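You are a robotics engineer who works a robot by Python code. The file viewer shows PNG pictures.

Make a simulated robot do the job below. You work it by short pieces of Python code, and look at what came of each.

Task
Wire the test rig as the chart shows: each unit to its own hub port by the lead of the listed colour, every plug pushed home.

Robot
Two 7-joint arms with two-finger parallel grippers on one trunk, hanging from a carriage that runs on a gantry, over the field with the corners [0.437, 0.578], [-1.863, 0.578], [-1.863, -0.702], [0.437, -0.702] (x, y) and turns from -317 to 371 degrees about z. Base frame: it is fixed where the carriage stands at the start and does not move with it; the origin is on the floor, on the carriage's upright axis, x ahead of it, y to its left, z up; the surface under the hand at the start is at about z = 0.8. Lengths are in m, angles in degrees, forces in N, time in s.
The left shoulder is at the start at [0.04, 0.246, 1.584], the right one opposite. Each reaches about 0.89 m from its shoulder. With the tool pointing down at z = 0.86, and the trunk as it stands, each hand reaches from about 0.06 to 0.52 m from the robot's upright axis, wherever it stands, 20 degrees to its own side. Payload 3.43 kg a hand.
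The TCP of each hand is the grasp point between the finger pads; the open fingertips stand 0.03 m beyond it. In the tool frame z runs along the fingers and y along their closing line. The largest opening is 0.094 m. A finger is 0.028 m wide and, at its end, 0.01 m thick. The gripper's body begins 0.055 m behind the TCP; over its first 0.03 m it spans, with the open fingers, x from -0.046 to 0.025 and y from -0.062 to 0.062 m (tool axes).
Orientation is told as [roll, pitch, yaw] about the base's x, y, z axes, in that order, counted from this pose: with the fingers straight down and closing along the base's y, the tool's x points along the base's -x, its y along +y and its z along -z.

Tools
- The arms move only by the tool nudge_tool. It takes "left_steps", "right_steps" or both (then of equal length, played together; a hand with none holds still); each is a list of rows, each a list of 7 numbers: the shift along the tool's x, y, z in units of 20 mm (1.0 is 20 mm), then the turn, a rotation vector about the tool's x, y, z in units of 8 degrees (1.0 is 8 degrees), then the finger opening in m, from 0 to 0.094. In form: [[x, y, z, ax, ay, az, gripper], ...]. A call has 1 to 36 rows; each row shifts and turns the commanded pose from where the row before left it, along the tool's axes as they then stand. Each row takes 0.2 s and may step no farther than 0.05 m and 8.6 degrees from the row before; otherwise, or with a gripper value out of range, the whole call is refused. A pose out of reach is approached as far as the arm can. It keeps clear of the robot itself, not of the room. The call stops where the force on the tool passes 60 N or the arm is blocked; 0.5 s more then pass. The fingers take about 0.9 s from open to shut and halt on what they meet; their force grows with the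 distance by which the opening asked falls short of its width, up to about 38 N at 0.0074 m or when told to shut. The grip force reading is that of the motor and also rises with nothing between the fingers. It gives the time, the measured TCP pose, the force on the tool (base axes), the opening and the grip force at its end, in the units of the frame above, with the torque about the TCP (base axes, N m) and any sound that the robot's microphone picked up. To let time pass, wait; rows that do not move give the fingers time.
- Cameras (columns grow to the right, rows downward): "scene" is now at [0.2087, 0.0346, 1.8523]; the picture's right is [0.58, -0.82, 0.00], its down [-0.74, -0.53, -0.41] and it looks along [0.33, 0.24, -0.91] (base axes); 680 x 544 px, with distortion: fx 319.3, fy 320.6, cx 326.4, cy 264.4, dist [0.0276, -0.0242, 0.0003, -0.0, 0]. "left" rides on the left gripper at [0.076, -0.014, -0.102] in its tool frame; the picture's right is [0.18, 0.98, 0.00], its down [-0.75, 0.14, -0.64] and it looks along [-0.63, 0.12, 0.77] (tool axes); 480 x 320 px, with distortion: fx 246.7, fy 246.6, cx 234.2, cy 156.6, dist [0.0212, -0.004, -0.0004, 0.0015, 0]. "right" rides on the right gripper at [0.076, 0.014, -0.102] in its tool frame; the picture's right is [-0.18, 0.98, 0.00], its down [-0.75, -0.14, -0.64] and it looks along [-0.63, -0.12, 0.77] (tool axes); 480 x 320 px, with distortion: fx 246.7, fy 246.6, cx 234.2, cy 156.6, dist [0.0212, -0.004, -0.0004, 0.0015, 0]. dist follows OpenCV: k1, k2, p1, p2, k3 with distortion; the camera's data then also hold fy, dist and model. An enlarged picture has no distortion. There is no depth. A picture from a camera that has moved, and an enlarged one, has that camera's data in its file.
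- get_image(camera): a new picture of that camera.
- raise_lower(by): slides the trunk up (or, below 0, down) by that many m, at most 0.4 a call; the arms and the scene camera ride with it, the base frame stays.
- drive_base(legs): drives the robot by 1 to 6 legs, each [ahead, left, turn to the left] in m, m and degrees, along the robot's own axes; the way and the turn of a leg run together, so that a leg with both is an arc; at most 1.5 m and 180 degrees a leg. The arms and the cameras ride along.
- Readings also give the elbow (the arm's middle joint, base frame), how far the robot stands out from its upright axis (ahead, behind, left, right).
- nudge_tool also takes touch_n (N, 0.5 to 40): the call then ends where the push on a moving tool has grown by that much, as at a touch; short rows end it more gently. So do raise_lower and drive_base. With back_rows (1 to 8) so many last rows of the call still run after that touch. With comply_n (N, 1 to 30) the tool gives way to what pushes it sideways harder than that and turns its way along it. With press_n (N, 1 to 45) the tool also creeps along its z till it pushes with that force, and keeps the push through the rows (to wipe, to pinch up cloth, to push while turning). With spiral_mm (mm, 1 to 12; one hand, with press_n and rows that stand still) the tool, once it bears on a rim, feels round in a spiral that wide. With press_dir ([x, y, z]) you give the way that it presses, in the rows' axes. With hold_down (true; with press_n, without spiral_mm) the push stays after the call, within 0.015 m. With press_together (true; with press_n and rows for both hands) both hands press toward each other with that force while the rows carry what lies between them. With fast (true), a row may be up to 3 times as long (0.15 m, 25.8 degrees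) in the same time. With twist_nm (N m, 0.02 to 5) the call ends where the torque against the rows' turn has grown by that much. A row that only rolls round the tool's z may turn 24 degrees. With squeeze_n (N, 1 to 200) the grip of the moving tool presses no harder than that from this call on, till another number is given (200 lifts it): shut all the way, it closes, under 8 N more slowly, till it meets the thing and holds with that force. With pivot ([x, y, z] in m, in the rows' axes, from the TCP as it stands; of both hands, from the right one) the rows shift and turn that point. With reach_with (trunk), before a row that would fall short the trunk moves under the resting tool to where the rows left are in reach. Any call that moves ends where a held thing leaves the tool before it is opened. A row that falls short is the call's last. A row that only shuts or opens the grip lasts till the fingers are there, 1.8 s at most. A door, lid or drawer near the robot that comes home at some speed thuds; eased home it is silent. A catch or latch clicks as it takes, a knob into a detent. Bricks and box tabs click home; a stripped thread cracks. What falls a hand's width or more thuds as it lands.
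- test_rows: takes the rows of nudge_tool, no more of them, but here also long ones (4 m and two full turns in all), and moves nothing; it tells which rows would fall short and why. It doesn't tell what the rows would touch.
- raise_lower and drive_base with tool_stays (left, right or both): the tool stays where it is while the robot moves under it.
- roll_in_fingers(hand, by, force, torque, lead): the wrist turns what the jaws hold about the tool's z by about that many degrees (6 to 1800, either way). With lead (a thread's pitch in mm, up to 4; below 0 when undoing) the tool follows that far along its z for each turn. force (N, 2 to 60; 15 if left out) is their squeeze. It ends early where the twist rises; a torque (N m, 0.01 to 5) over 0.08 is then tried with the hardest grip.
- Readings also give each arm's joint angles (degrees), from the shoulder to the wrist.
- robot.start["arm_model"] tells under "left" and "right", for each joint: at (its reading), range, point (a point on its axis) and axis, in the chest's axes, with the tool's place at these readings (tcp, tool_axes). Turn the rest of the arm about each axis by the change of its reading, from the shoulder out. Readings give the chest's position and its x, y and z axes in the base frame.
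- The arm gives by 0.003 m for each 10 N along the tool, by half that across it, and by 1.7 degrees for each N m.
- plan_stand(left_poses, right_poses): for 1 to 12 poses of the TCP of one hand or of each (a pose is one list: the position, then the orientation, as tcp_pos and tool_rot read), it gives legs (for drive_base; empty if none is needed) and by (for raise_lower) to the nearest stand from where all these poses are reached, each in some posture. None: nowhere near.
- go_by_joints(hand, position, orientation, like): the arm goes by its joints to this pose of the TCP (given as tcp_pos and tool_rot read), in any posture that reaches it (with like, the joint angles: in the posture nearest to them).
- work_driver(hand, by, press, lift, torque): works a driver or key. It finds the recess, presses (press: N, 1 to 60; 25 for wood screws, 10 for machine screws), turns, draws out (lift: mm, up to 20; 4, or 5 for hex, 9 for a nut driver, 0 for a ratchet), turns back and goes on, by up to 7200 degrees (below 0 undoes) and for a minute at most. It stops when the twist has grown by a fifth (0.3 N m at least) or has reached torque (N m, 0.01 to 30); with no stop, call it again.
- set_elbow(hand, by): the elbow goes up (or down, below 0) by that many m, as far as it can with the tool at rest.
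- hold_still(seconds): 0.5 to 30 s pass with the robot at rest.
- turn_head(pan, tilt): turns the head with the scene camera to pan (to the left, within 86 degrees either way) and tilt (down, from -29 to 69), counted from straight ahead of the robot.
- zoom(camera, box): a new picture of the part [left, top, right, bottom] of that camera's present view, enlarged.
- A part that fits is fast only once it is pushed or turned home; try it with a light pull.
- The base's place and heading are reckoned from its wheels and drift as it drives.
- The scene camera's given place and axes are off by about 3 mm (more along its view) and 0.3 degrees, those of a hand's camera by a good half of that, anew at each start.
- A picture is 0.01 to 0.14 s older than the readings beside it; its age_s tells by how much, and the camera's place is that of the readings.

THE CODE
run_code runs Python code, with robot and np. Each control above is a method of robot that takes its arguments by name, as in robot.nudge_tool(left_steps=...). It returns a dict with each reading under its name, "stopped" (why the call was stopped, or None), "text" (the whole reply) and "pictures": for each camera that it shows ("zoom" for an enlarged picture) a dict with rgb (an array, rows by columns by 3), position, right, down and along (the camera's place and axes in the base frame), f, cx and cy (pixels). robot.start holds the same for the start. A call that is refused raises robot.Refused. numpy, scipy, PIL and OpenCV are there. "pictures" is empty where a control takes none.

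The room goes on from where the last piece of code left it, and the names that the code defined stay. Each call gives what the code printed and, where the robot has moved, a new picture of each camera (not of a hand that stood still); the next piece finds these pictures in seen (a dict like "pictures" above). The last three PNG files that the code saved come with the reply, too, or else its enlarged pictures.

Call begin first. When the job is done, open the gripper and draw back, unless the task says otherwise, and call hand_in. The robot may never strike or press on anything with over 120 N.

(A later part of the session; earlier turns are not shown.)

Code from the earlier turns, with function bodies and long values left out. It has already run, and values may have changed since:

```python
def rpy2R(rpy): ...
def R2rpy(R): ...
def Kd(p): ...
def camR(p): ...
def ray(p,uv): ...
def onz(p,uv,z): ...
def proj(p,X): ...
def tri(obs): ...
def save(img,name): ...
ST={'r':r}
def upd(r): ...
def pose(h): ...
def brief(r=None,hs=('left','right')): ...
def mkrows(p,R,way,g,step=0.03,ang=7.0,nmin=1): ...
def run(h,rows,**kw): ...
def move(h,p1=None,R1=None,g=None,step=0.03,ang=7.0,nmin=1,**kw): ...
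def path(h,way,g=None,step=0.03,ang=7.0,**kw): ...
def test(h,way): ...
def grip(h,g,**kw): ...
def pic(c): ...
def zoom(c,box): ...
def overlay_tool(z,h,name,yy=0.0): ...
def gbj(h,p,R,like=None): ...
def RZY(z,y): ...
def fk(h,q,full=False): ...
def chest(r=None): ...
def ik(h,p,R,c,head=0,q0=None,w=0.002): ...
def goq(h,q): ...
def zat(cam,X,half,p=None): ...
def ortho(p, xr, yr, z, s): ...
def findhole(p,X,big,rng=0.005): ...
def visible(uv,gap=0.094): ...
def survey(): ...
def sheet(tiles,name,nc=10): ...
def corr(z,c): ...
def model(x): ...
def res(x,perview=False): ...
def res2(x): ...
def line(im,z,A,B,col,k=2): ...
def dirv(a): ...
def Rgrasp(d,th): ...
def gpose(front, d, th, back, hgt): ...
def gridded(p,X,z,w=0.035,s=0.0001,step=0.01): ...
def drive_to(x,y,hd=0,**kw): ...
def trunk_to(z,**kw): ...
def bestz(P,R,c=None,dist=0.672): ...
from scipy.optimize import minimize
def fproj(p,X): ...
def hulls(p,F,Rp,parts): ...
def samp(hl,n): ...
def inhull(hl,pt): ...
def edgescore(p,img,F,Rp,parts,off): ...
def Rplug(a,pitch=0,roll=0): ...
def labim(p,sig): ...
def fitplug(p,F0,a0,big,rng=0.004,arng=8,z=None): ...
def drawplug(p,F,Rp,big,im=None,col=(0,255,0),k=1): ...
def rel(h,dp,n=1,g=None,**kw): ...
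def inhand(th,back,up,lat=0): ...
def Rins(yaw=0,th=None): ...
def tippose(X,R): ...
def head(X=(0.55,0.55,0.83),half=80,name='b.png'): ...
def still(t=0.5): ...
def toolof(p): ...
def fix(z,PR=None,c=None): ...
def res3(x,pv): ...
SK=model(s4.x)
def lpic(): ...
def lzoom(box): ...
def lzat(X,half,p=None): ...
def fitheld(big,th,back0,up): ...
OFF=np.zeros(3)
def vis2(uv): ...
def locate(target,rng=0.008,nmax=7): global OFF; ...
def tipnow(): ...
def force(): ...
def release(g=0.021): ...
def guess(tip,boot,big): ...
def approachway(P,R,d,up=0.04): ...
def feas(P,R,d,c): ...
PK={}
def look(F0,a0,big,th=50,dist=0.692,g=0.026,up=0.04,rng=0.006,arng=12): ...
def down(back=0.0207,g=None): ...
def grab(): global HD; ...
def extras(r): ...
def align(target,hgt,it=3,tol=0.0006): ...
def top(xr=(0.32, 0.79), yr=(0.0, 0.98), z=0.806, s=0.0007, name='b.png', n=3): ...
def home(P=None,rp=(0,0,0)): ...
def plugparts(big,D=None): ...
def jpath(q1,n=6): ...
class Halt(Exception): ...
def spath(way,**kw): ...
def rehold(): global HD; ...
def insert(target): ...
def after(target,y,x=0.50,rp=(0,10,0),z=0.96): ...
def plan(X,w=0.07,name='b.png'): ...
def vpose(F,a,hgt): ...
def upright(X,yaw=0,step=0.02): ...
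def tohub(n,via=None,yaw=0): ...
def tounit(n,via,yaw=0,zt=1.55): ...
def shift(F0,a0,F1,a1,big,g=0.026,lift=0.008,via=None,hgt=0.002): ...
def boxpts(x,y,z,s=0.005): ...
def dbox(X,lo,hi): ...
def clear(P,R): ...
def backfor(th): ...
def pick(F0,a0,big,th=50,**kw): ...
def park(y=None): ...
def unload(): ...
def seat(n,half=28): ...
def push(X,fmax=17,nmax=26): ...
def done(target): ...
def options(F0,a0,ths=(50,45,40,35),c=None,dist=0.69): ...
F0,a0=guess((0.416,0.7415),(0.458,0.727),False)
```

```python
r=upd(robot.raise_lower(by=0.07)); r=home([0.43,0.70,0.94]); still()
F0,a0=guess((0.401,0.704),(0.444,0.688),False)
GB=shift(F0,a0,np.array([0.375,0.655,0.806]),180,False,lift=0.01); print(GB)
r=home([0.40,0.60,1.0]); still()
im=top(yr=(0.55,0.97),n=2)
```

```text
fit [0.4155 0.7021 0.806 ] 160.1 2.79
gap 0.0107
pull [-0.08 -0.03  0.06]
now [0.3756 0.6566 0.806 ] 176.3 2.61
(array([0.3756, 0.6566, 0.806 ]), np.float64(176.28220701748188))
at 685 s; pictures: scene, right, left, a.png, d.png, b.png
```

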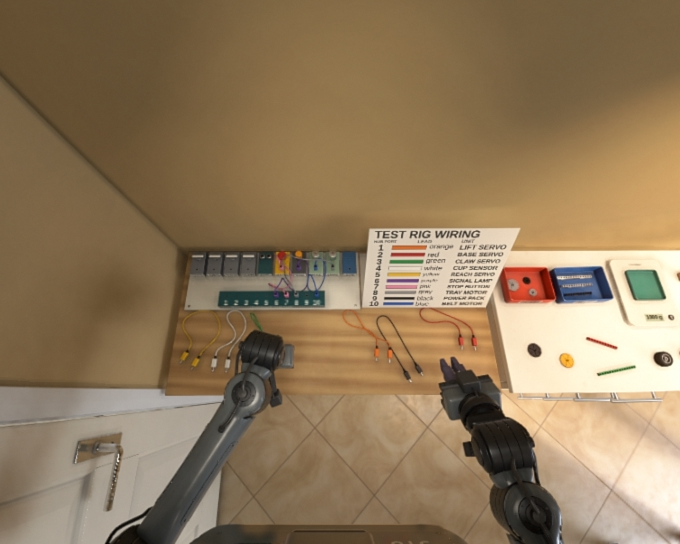

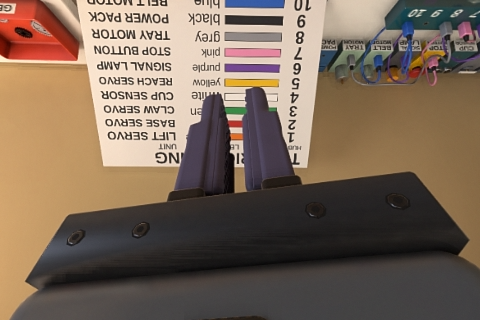

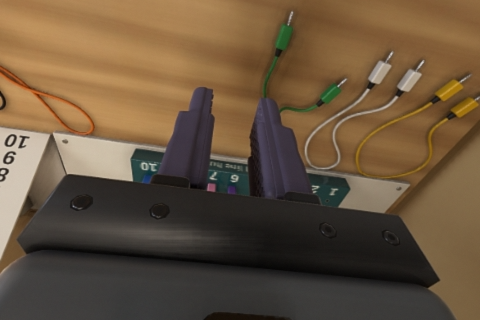

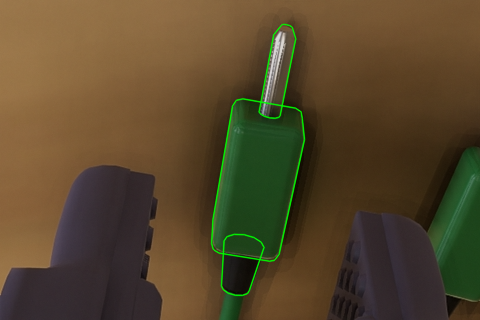

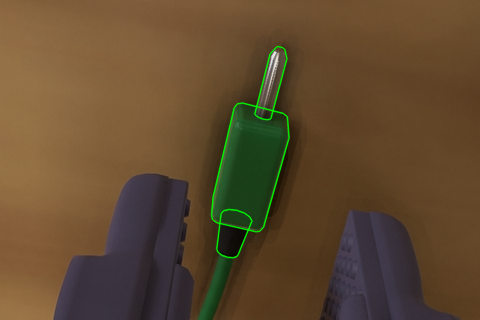

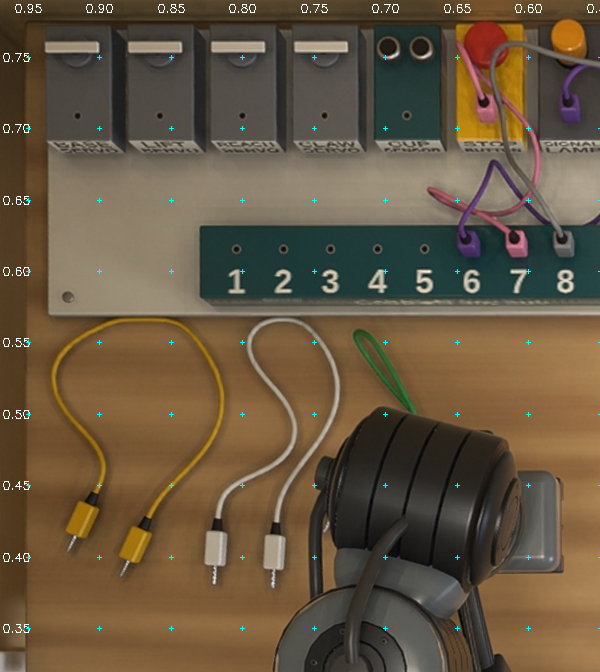

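```python
def fit5(p,F0,a0,big):
    # x, y, yaw and pitch (rear up, about the front lower edge), to tell whether the plug lies level
    p=dict(p); p['_R']=camR(p); parts=plugparts(big); mm=p['f']/np.linalg.norm(F0-p['position'])/1000; img=labim(p,0.25*mm); out=[]
    for pit in (0,5,10,15,20):
        f=lambda v:-edgescore(p,img,np.array([v[0]/1000,v[1]/1000,F0[2]]),Rplug(v[2]*3,pit),parts,0.45*mm)
        x=np.array([F0[0]*1000,F0[1]*1000,a0/3]); o=minimize(f,x,method='Nelder-Mead',options=dict(initial_simplex=np.vstack([x,x+np.eye(3)*0.6]),xatol=0.05,fatol=2e-3)); out.append(round(-float(o.fun),2))
    return out
def pick(F0,a0,big,th=50,**kw):
    if not look(F0,a0,big,th=th,**kw): raise Halt('look')
    if PK['sc']<1.5: raise Halt('poor fit')
    P,R=gpose(PK['F'],dirv(PK['a']),th,backfor(th),0); cl=clear(P,R); print(cl)
    if min(cl.values())<4: raise Halt('clearance')
    if not down(back=backfor(th)): raise Halt('down')
    lv=fit5(lzat(PK['F2']-dirv(PK['a2'])*0.01,60),PK['F2'],PK['a2'],big); print('level?',lv)
    if max(lv[2:])>max(lv[:2]): raise Halt('tilted')
    grab()
    if not 0.0098<ST['r']['left_finger_gap']<0.0118: raise Halt('gap')
pick(GB[0],GB[1],False,th=48)
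```

```text
left p [0.4098 0.6536 0.8702] rot [0.1, 48.0, -4.1] F [0.26, 0.01, 0.02] M [-0.01, 0.0, -0.04] gap 0.0259 0.0 q [19.4, -5.2, -5.2, 30.6, -0.2, -98.4, 4.4] elb [0.293, 0.6879, 1.252]
  base [0.1142, 0.4781, -0.3] chest [0.1125, 0.4777, 1.5596] t 688.4 STOP: None
   stops so far 2
fit [0.3764 0.6548 0.806 ] 176.0 2.42
{'hub': 62, 'units': 120, 'tops': 133, 'plugs': 48, 'chart': 241, 'wall': 172}
corner [0.3972 0.654  0.8001] F [ 0.05 -0.05  0.31] touch
fit [0.376  0.6555 0.8061] 176.3 2.25 back 21.3 side 0.2
level? [2.23, 2.22, 2.2, 2.23, 1.73]
gap 0.011 38.0 [ 0.28  0.   -0.04]
gap 0.011 [0.25 0.1  0.08] th 48.1
held: back 21.3 lat -0.2 score 0.79
at 696 s; pictures: scene, left, a.png, b.png, c.png
```

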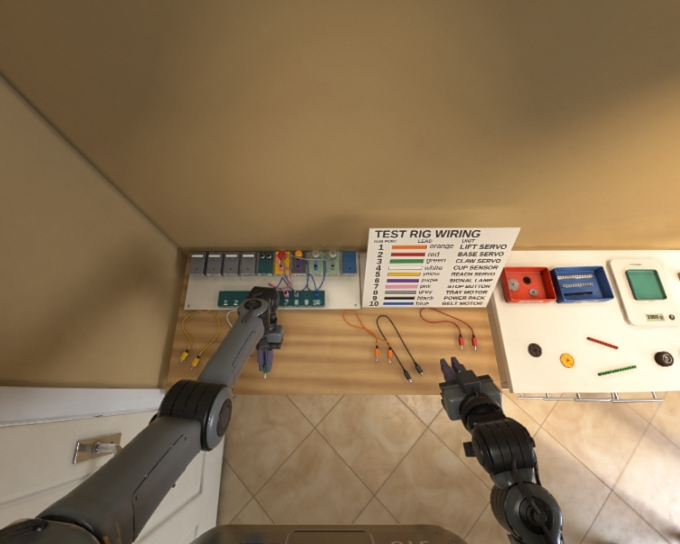

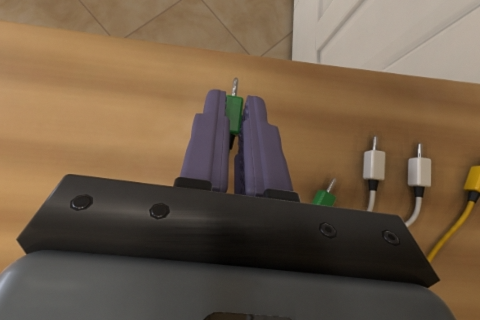

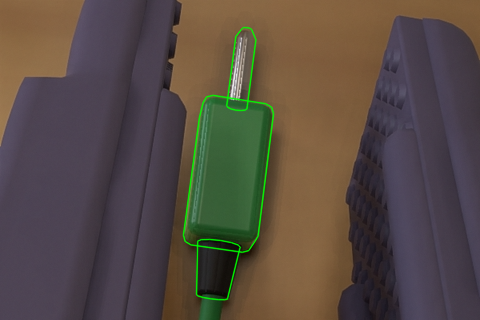

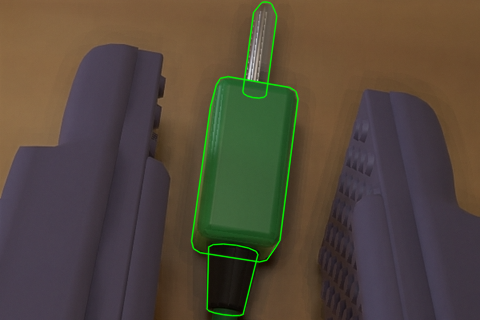

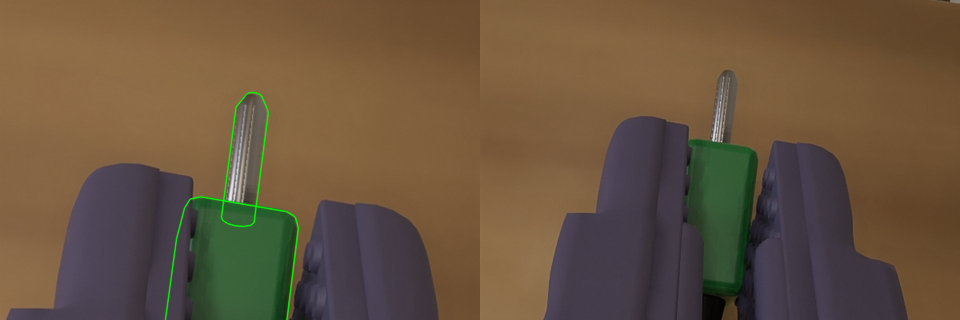

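```python
def pick(F0,a0,big,th=50,**kw):
    if not look(F0,a0,big,th=th,**kw): raise Halt('look')
    if PK['sc']<1.5: raise Halt('poor fit')
    P,R=gpose(PK['F'],dirv(PK['a']),th,backfor(th),0); cl=clear(P,R); print(cl)
    if min(cl.values())<4: raise Halt('clearance')
    if not down(back=backfor(th)): raise Halt('down')
    if abs(PK['a2']-PK['a'])>2.5: raise Halt('moved')
    grab()
    if not 0.0098<ST['r']['left_finger_gap']<0.0118: raise Halt('gap')
def tohub1(n,via=None,yaw=0):
    X=SK[n]+OFF
    upright(via if via is not None else [X[0]-0.07,X[1],0.93],yaw)
    spath([tippose(X+[-0.01,0,0.07],Rins(yaw)),tippose(X+[0,0,0.018],Rins(yaw))],step=0.01); still(); brief(hs=['left'])
    save(rehold(),'a.png'); head((0.58,X[1],0.83),75,'b.png')
tohub1('h3',via=[0.54,0.71,0.93])
```

```text
tip min z on the way 0.830
left p [0.5864 0.7356 0.9027] rot [0.5, -42.0, -0.3] F [0.03, 0.13, 0.26] M [0.05, 0.03, 0.0] gap 0.011 38.0 q [-7.1, 7.2, -7.8, 73.4, 1.9, -24.0, 9.7] elb [0.1425, 0.7604, 1.2205]
  base [0.1142, 0.4781, -0.3] chest [0.1133, 0.4767, 1.5583] t 705.3 STOP: None
   stops so far 2
held: back 21.3 lat -0.2 score 0.75
at 705 s; pictures: scene, left, a.png, b.png
```

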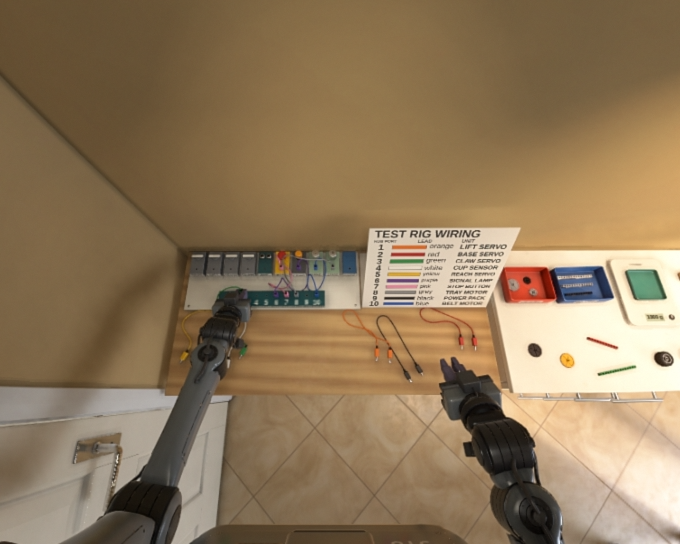

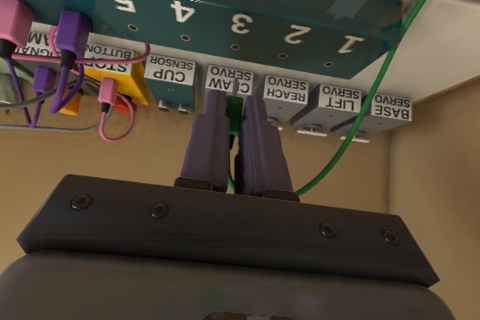

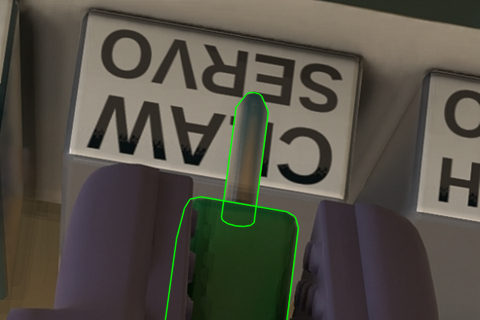

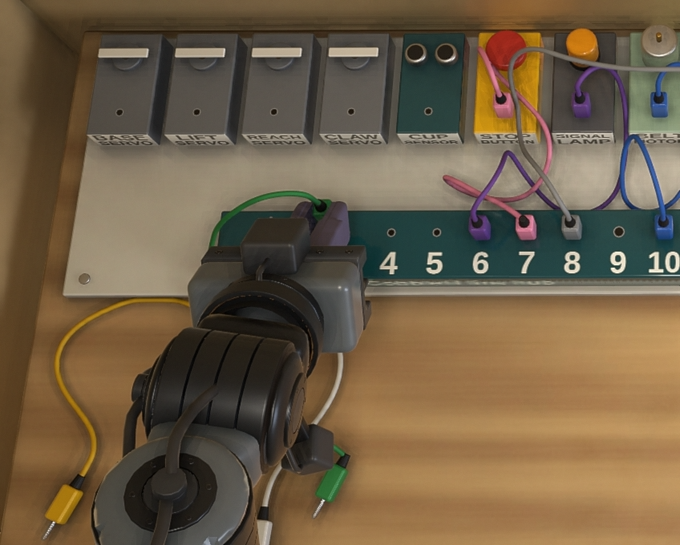

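```python
def park(P=None):
    c=chest()[0]; home(P or [0.33,c[1]+0.12,1.02]); still()
if insert('h3'):
    done('h3'); park([0.36,0.52,1.02]); brief(hs=['left']); im=top(yr=(0.55,0.97),n=2)
```

```text
located by [('h3', 0.06), ('h2', 0.03), ('h4', 0.06), ('h1', 0.09), ('h5', 0.05), ('CUP', 0.1), ('REACH', 0.13)] OFF [ 0.438  -0.6185  0.3709]
  err mm [ -0.8904  -3.391  -16.085 ]
located by [('h3', 0.1), ('h2', 0.03), ('h4', 0.08), ('h1', 0.14), ('h5', 0.09), ('CUP', 0.1), ('LIFT', 0.23)] OFF [ 0.8037 -0.0151 -0.1555]
  err mm [-0.6599 -0.0601  0.4462]
located by [('h3', 0.04), ('h2', 0.09), ('h4', 0.16), ('h1', 0.13), ('h5', 0.15), ('CUP', 0.13), ('LIFT', 0.22)] OFF [-0.492   0.2885 -0.3385]
  err mm [ 0.3483 -0.2148  0.5606]
tip-X [ 0.6515 -1.0774 -2.9609] [-0.5  -0.4   0.79]
3.4:(-0,-0,1) 3.4:(-1,-0,3) 3.6:(-1,-0,4) 6.6:(1,-1,3) 8.0:(-1,-1,4) 8.9:(-2,-1,7) 10.3:(-3,-1,10) 11.7:(-2,-1,8) 11.9:(-2,-1,8)* 12.2:(-2,-1,8) 13.9:(-4,-1,12) 14.0:(-5,-0,15) 14.0:(-5,-1,18)
heard [('heard', 'snap')] depth 14.0 of 14.0 gap 0.011
OK
unloaded [ 2.95 -0.06 -0.7 ]
located by [('h2', 0.02), ('h4', 0.12), ('h1', 0.24), ('h5', 0.11), ('CUP', 0.15), ('REACH', 0.15), ('LIFT', 0.29)] OFF [ 0.2142 -0.0736  0.0435]
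left p [0.3601 0.5212 1.0204] rot [-0.2, 0.0, -0.2] F [0.07, 0.04, 0.31] M [0.0, 0.03, 0.01] gap 0.0209 0.0 q [-11.2, 13.5, -48.1, 109.8, 16.5, -92.3, 33.0] elb [0.1124, 0.7815, 1.2262]
  base [0.1142, 0.4781, -0.3] chest [0.1142, 0.477, 1.5581] t 733.6 STOP: None
   stops so far 2
at 734 s; pictures: scene, left, a.png, c.png, b.png
```

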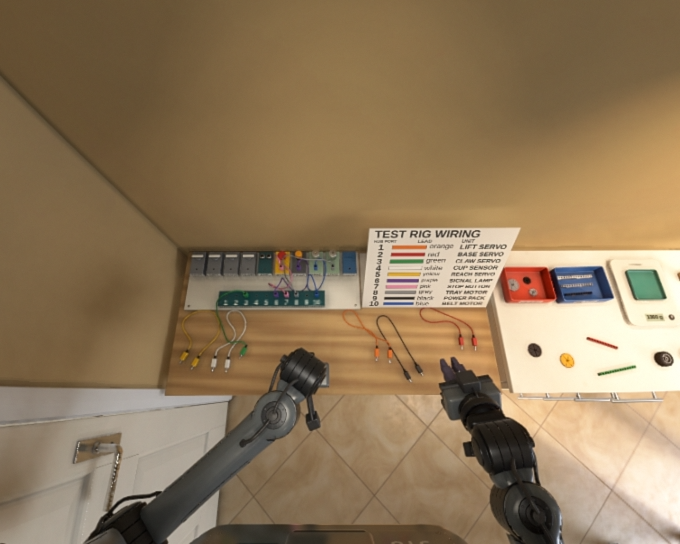

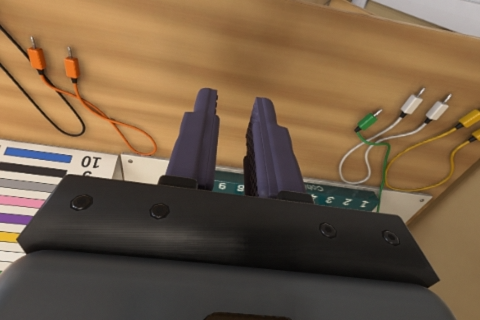

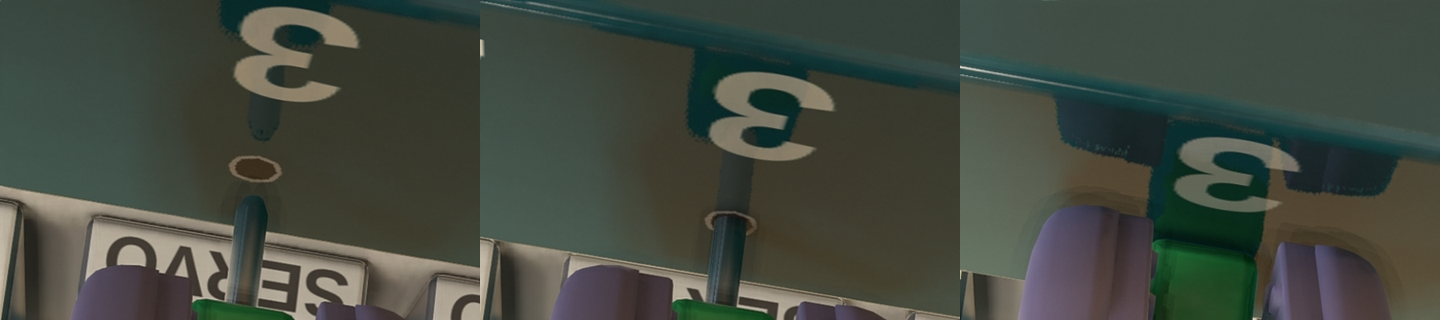

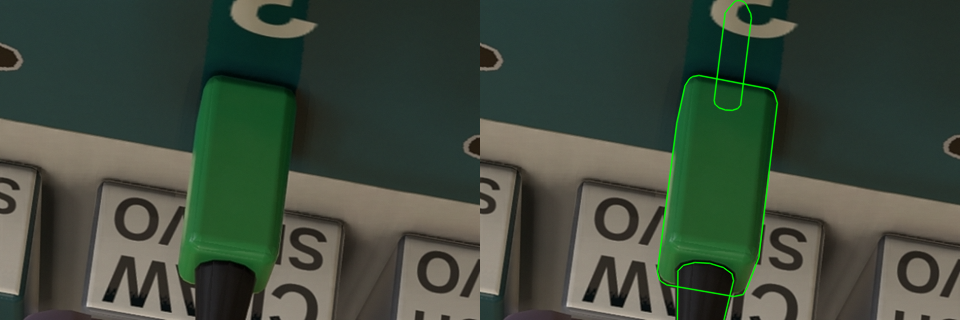

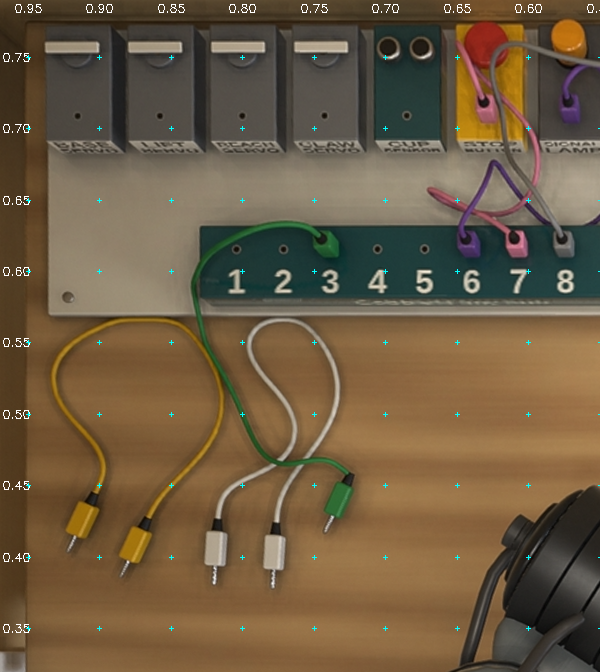

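```python
r=home([0.43,0.70,0.95]); still()
F0,a0=guess((0.418,0.742),(0.457,0.7245),False)
GB=shift(F0,a0,np.array([0.395,0.685,0.806]),195,False,lift=0.012); print(GB)
```

```text
fit [0.4323 0.7402 0.806 ] 155.5 2.77
gap 0.0106
pull [-0.15  0.49  0.01]
now [0.4073 0.6899 0.806 ] 197.7 2.47
(array([0.4073, 0.6899, 0.806 ]), np.float64(197.7202472264025))
at 749 s; pictures: scene, left, a.png, d.png
```

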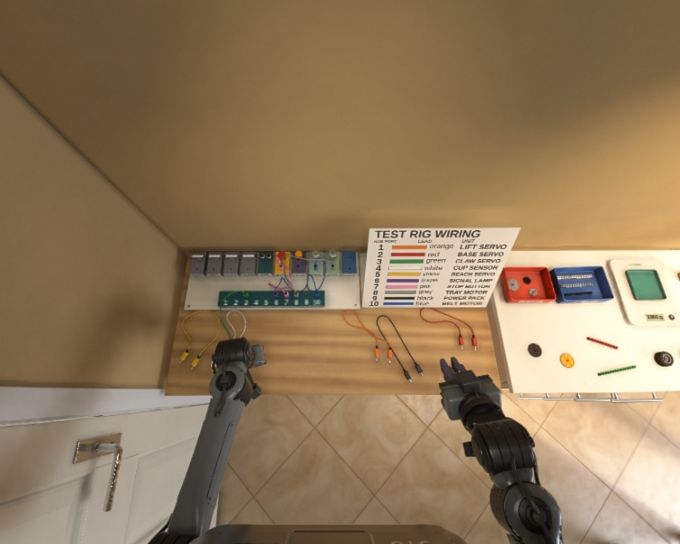

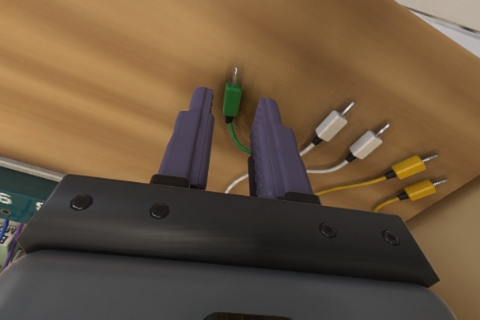

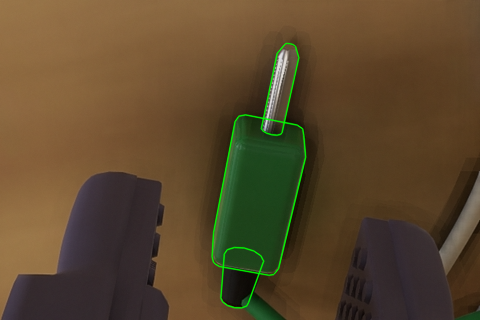

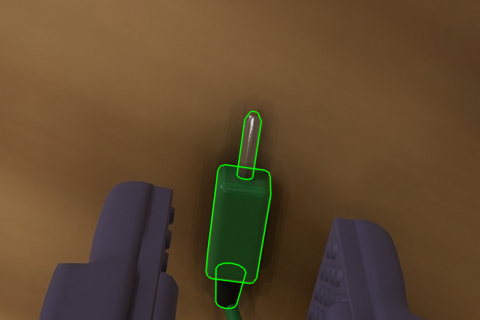

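```python
pick(GB[0],GB[1],False,th=50)
def tounit(n,via,yaw=0,zt=1.55,side=0.0):
    X=SK[n]+OFF
    upright(via,yaw)
    if abs(chest()[0][2]-zt)>0.025: trunk_to(zt,tool_stays='left'); still()
    spath([tippose(X+[-0.05,side,0.16],Rins(yaw)),tippose(X+[0.005,side,0.13],Rins(yaw)),tippose(X+[0.003,side,0.03],Rins(yaw))],step=0.012)
    spath([tippose(X+[0,0,0.018],Rins(yaw))],step=0.006,touch_n=5); still(); brief(hs=['left'])
    save(rehold(),'a.png'); head((0.62,X[1],0.83),65,'b.png')
tounit('CLAW',[0.55,0.72,0.98])
```

```text
left p [0.441  0.7003 0.8701] rot [0.5, 49.8, 17.7] F [-0.01, 0.09, 0.42] M [0.01, 0.01, -0.02] gap 0.026 0.1 q [23.2, -1.9, 12.7, 29.4, 2.3, -101.1, 7.3] elb [0.3146, 0.7176, 1.2405]
  base [0.1142, 0.4781, -0.3] chest [0.114, 0.4779, 1.5389] t 753.1 STOP: None
   stops so far 2
fit [0.4077 0.6903 0.806 ] 197.5 2.34
{'hub': 34, 'units': 97, 'tops': 105, 'plugs': 32, 'chart': 301, 'wall': 144}
corner [0.4272 0.6952 0.8002] F [0.14 0.35 0.6 ] touch
fit [0.4085 0.6888 0.8061] 195.4 2.26 back 19.8 side -0.3
gap 0.011 37.5 [0.23 0.2  0.13]
gap 0.0109 [ 0.41 -0.29 -0.29] th 50.00065902262338
held: back 19.2 lat -0.5 score 0.78
tip min z on the way 0.834
left p [0.6768 0.7379 0.9003] rot [0.3, -39.9, -0.2] F [0.09, -0.05, 0.17] M [0.0, -0.06, 0.03] gap 0.0109 37.9 q [8.1, 5.4, -6.0, 60.1, -1.4, -28.0, 8.6] elb [0.235, 0.7532, 1.213]
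  base [0.1142, 0.4781, -0.3] chest [0.1139, 0.4775, 1.5396] t 773.6 STOP: None
   stops so far 2
held: back 19.2 lat -0.3 score 0.82
at 774 s; pictures: scene, right, left, c.png, a.png, b.png
```

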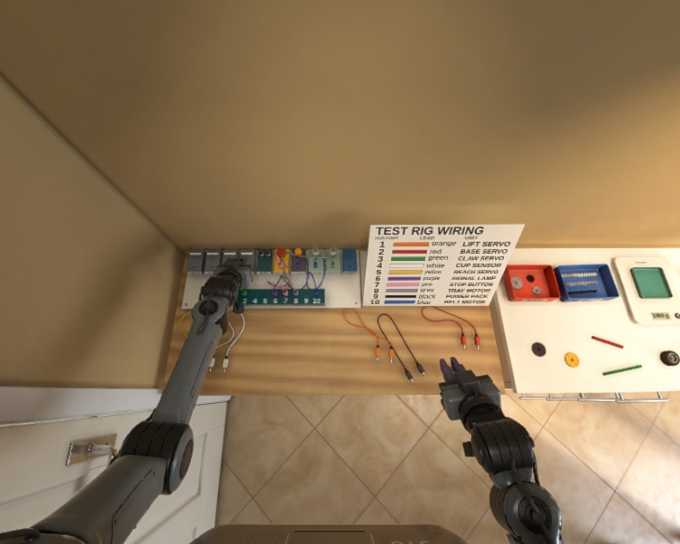

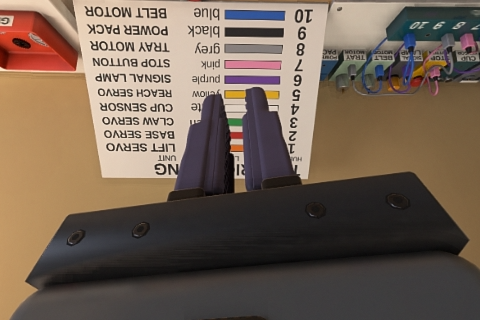

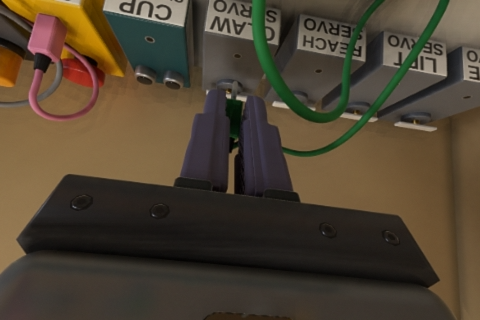

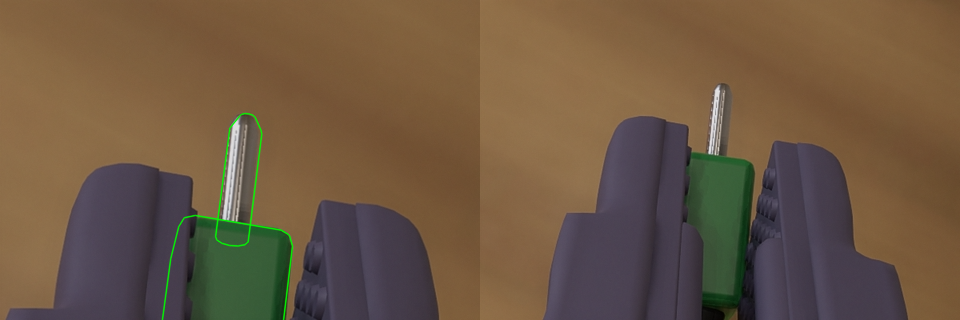

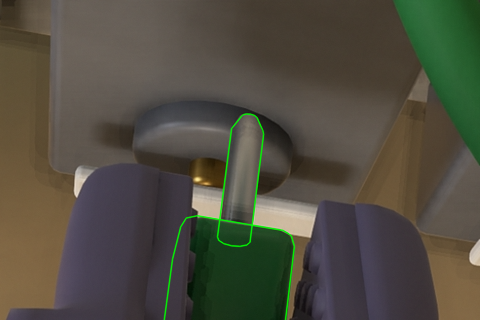

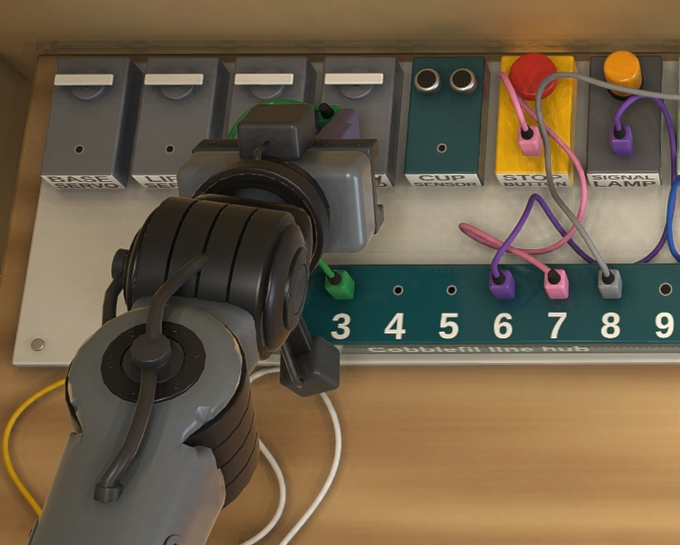

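```python
if insert('CLAW'):
    done('CLAW'); spath([([0.50,0.68,1.02],rpy2R([0,-15,0]))]); park([0.36,0.52,1.02]); im=top(yr=(0.55,0.97),n=2)
```

```text
located by [('CLAW', 0.16), ('REACH', 0.12), ('CUP', 0.1), ('BASE', 0.23)] OFF [-0.851  -0.256   1.7385]
  err mm [ -0.8723  -1.0794 -13.2774]
located by [('CLAW', 0.05), ('REACH', 0.02), ('CUP', 0.12), ('LIFT', 0.33), ('BASE', 0.29)] OFF [-0.4722  0.0955  0.8783]
  err mm [ 0.0873  0.083  -0.5492]
tip-X [ 0.0599 -1.1366 -2.2207] [1.9  1.43 1.08]
4.7:(2,2,1) 5.0:(1,2,3) 6.9:(1,2,2) 9.1:(-1,2,4) 9.7:(-2,2,5) 10.3:(-2,1,7) 13.2:(-5,0,10) 13.2:(-3,0,8) 15.5:(-3,1,8)* 15.9:(-4,1,11) 15.3:(-6,0,14) 15.3:(-8,0,20)
heard [('heard', 'snap')] depth 15.3 of 14.0 gap 0.0109
OK
unloaded [1.67 0.53 2.2 ]
located by [('REACH', 0.05), ('CUP', 0.19), ('LIFT', 0.1), ('BASE', 0.19)] OFF [ 0.0021 -0.285   0.3206]
at 802 s; pictures: scene, left, a.png, c.png, b.png
```

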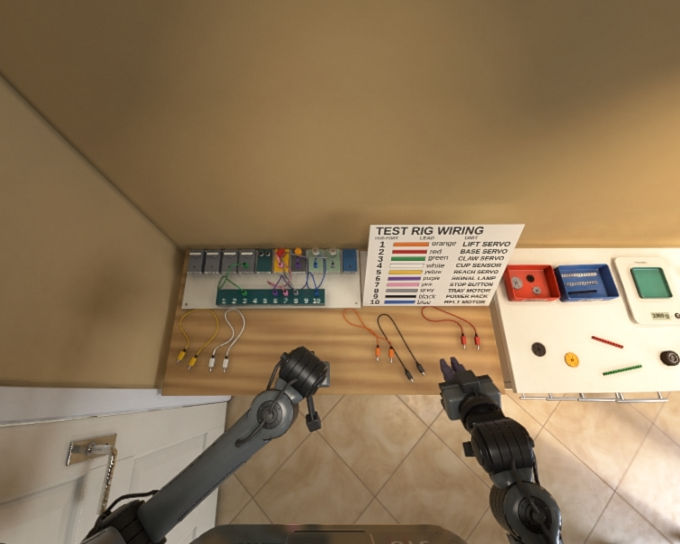

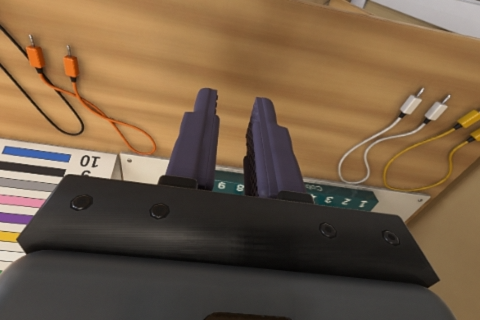

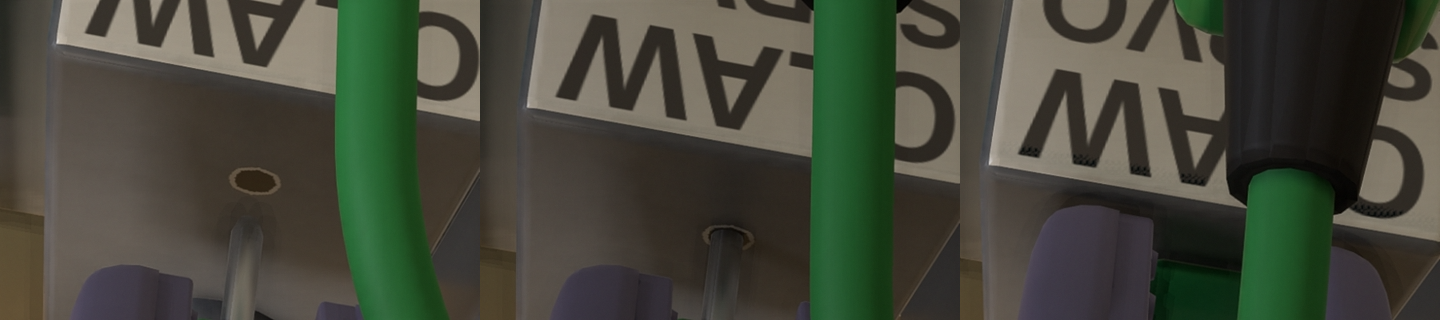

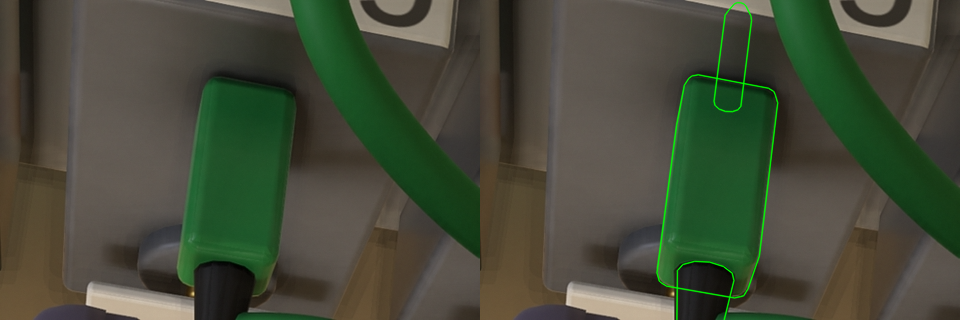

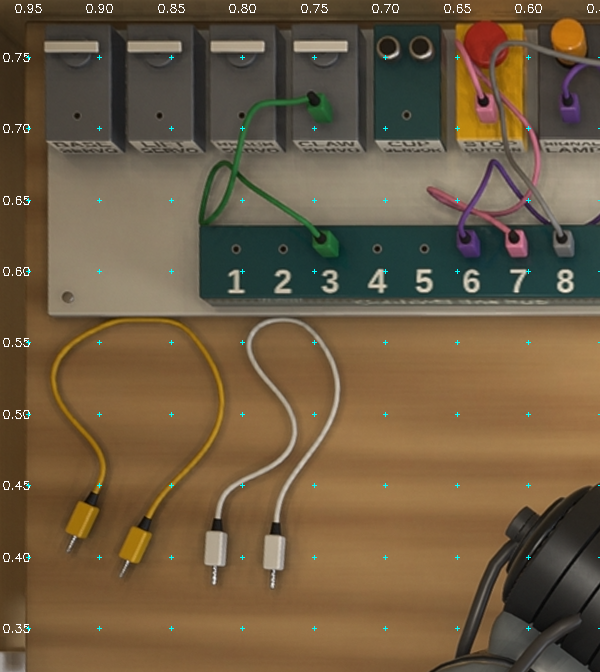

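```python
r=home([0.43,0.76,0.96]); still()
F0,a0=guess((0.379,0.779),(0.425,0.777),False)
pick(F0,a0,False,th=50)
tohub1('h4',via=[0.54,0.72,0.93])
```

```text
left p [0.4274 0.778  0.8711] rot [0.2, 49.9, -2.3] F [-0.32, -0.11, 0.26] M [0.05, 0.0, -0.02] gap 0.0255 0.0 q [22.6, 5.3, 3.2, 28.5, -17.1, -101.2, 9.4] elb [0.3128, 0.7556, 1.2405]
  base [0.1142, 0.4781, -0.3] chest [0.1133, 0.4776, 1.541] t 808.2 STOP: None
   stops so far 2
fit [0.3928 0.7816 0.806 ] 176.0 2.72
{'hub': 45, 'units': 101, 'tops': 112, 'plugs': 39, 'chart': 355, 'wall': 134}
corner [0.4131 0.7786 0.7999] F [ 0.08 -0.4  -0.16] touch
fit [0.393  0.7797 0.8058] 176.1 2.5 back 20.1 side -0.3
gap 0.0109 37.8 [-0.26  0.13  0.04]
gap 0.0109 [-0.08 -0.35 -0.38] th 49.90029393980656
held: back 19.9 lat -0.0 score 0.67
tip min z on the way 0.827
left p [0.5852 0.7025 0.9007] rot [0.4, -40.2, -0.6] F [-0.46, 0.02, -0.13] M [0.0, -0.03, 0.0] gap 0.0109 37.7 q [-8.4, 0.0, -3.7, 77.8, 3.2, -29.2, 0.5] elb [0.1331, 0.7239, 1.2032]
  base [0.1142, 0.4781, -0.3] chest [0.1144, 0.4775, 1.543] t 826.0 STOP: None
   stops so far 2
held: back 20.0 lat -0.0 score 0.66
at 826 s; pictures: scene, left, c.png, a.png, b.png
```

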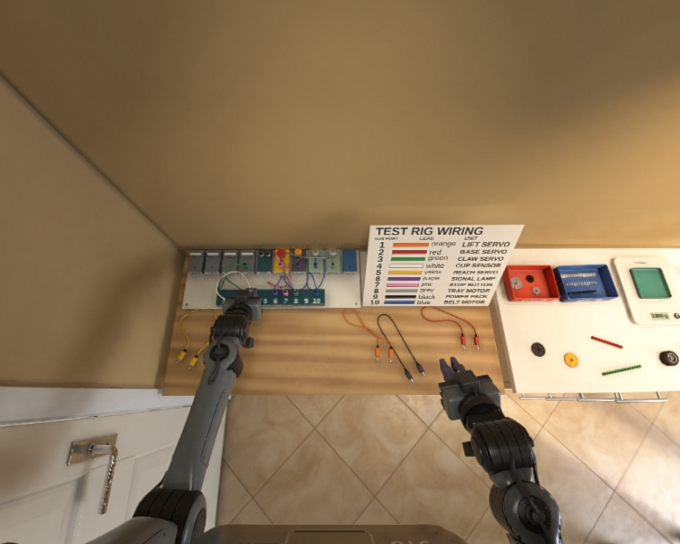

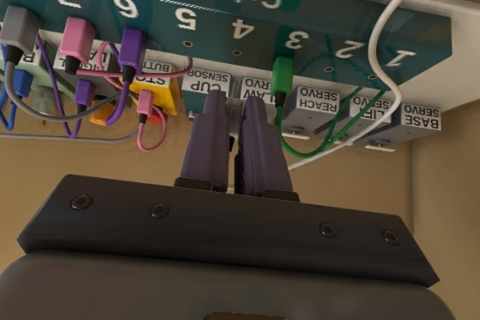

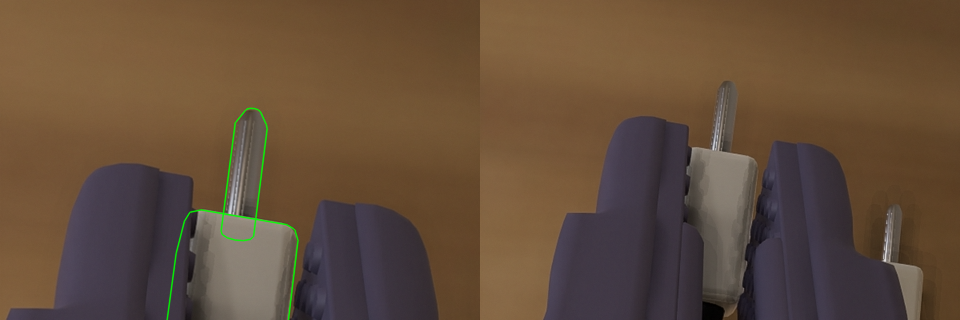

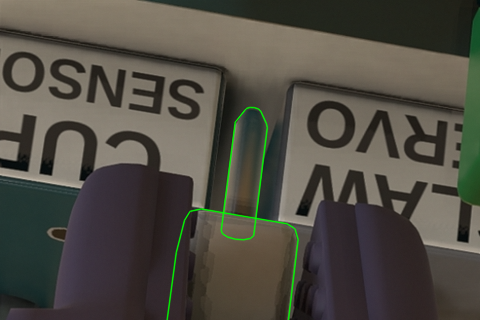

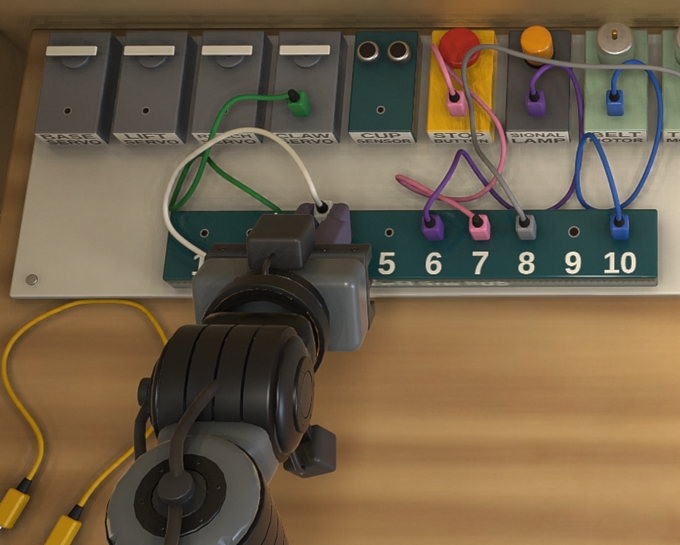

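```python
if insert('h4'):
    done('h4'); park([0.36,0.52,1.02]); im=top(yr=(0.55,0.97),n=2)
```

```text
located by [('h4', 0.28), ('h5', 0.21), ('h2', 0.03), ('h1', 0.07), ('REACH', 0.08), ('LIFT', 0.1), ('BASE', 0.21)] OFF [-0.4664 -0.2369 -0.4881]
  err mm [ -0.0257  -1.9511 -15.1702]
located by [('h4', 0.17), ('h5', 0.27), ('h2', 0.16), ('REACH', 0.04), ('LIFT', 0.37), ('BASE', 0.16)] OFF [ 0.1516  0.2827 -0.926 ]
  err mm [-0.6646  0.2804  0.8229]
located by [('h4', 0.11), ('h5', 0.11), ('h2', 0.04), ('REACH', 0.1), ('LIFT', 0.29), ('BASE', 0.09)] OFF [ 0.5891  0.1634 -0.7302]
  err mm [ 0.7497  0.2513 -0.2167]
located by [('h4', 0.28), ('h5', 0.23), ('h2', 0.14), ('REACH', 0.07), ('LIFT', 0.33), ('BASE', 0.19)] OFF [ 0.2227  0.1977 -0.5908]
  err mm [ 0.4578  0.2765 -0.0506]
tip-X [-1.5576 -0.82   -2.7494] [-0.63 -0.58  0.74]
2.4:(-2,-1,1) 5.6:(-3,-0,3) 5.3:(-1,0,3) 6.8:(-1,-1,2) 8.7:(-2,0,5) 8.3:(-2,-0,7) 8.6:(-2,-1,8) 9.1:(-3,-1,10) 12.5:(-3,-2,8) 12.6:(-2,-0,8)* 13.9:(-3,-0,11) 13.8:(-4,-0,15) 13.9:(-5,-0,17)
heard [('heard', 'snap')] depth 13.9 of 14.0 gap 0.0109
OK
unloaded [ 1.32 -0.04  2.12]
located by [('h2', 0.43), ('REACH', 0.08), ('LIFT', 0.06), ('BASE', 0.22)] OFF [-1.1348 -1.3008 -0.0445]
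at 855 s; pictures: scene, left, a.png, c.png, b.png
```

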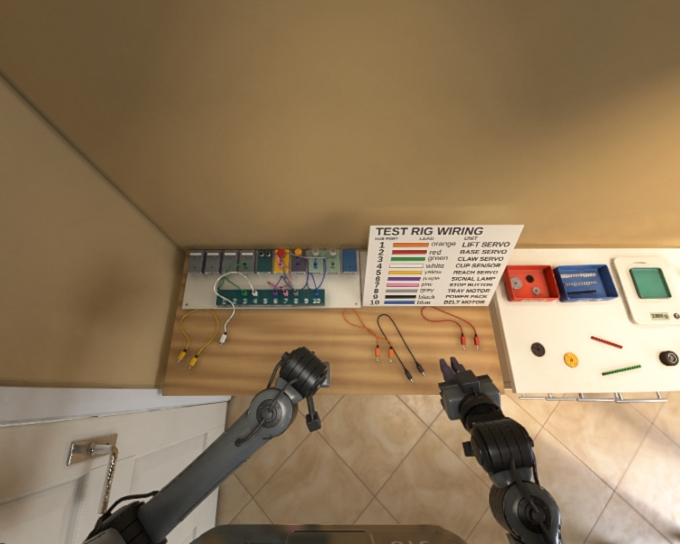

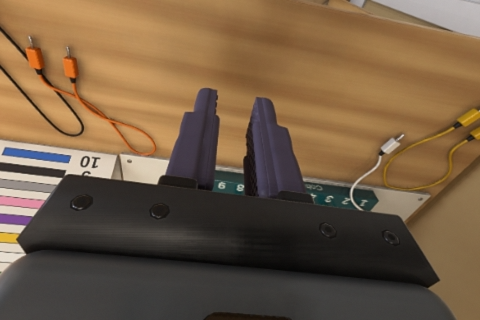

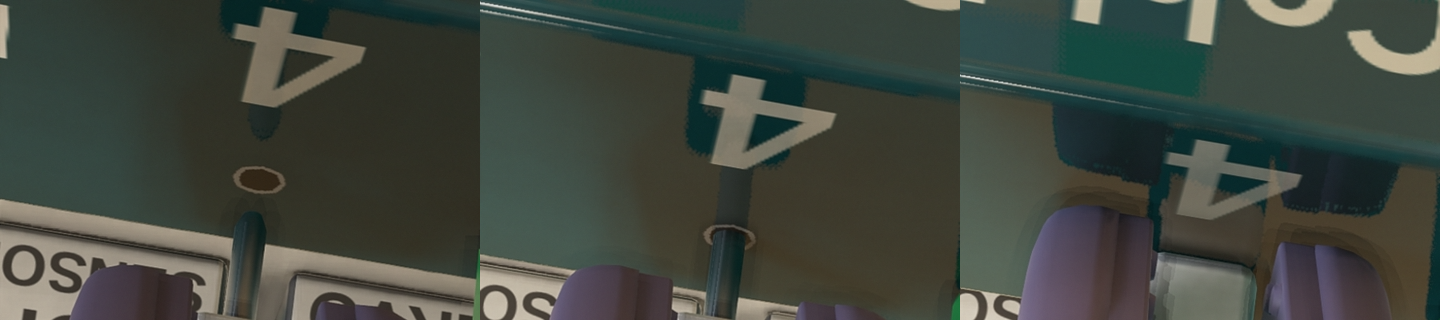

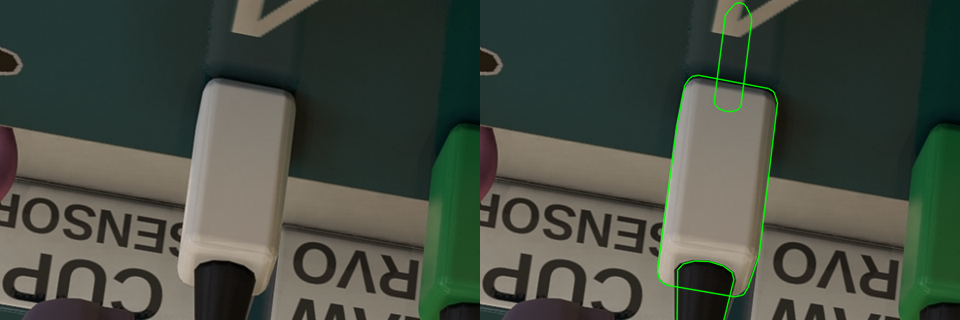

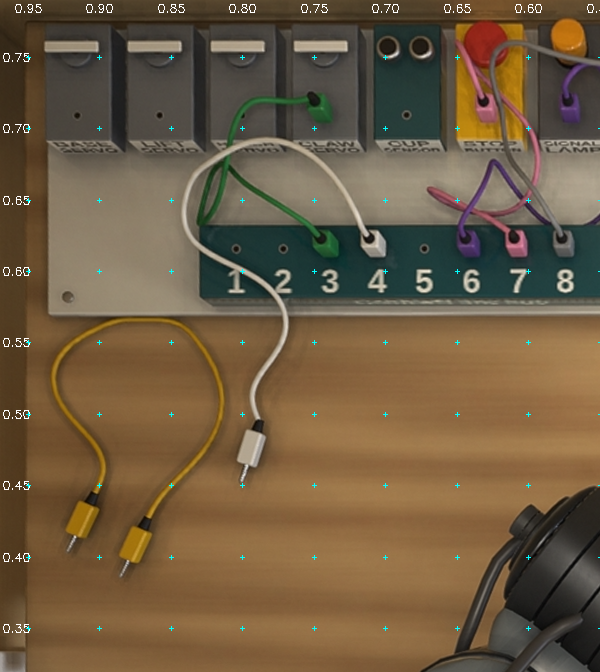

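```python
r=home([0.45,0.76,0.96]); still()
F0,a0=guess((0.451,0.801),(0.496,0.788),False)
GB=shift(F0,a0,np.array([0.42,0.73,0.806]),185,False,lift=0.012,hgt=0.004); print(GB)
r=rel('left',[0.02,0,0.03],n=3,g=0.06); still(); plan([0.46,0.75],w=0.07)
```

```text
fit [0.4675 0.7982 0.806 ] 162.4 3.02
gap 0.0107
pull [0.1  0.08 0.21]
now [0.4285 0.7283 0.806 ] 167.3 0.57
(array([0.4285, 0.7283, 0.806 ]), np.float64(167.29208650276385))
at 873 s; pictures: scene, left, a.png, d.png, b.png
```

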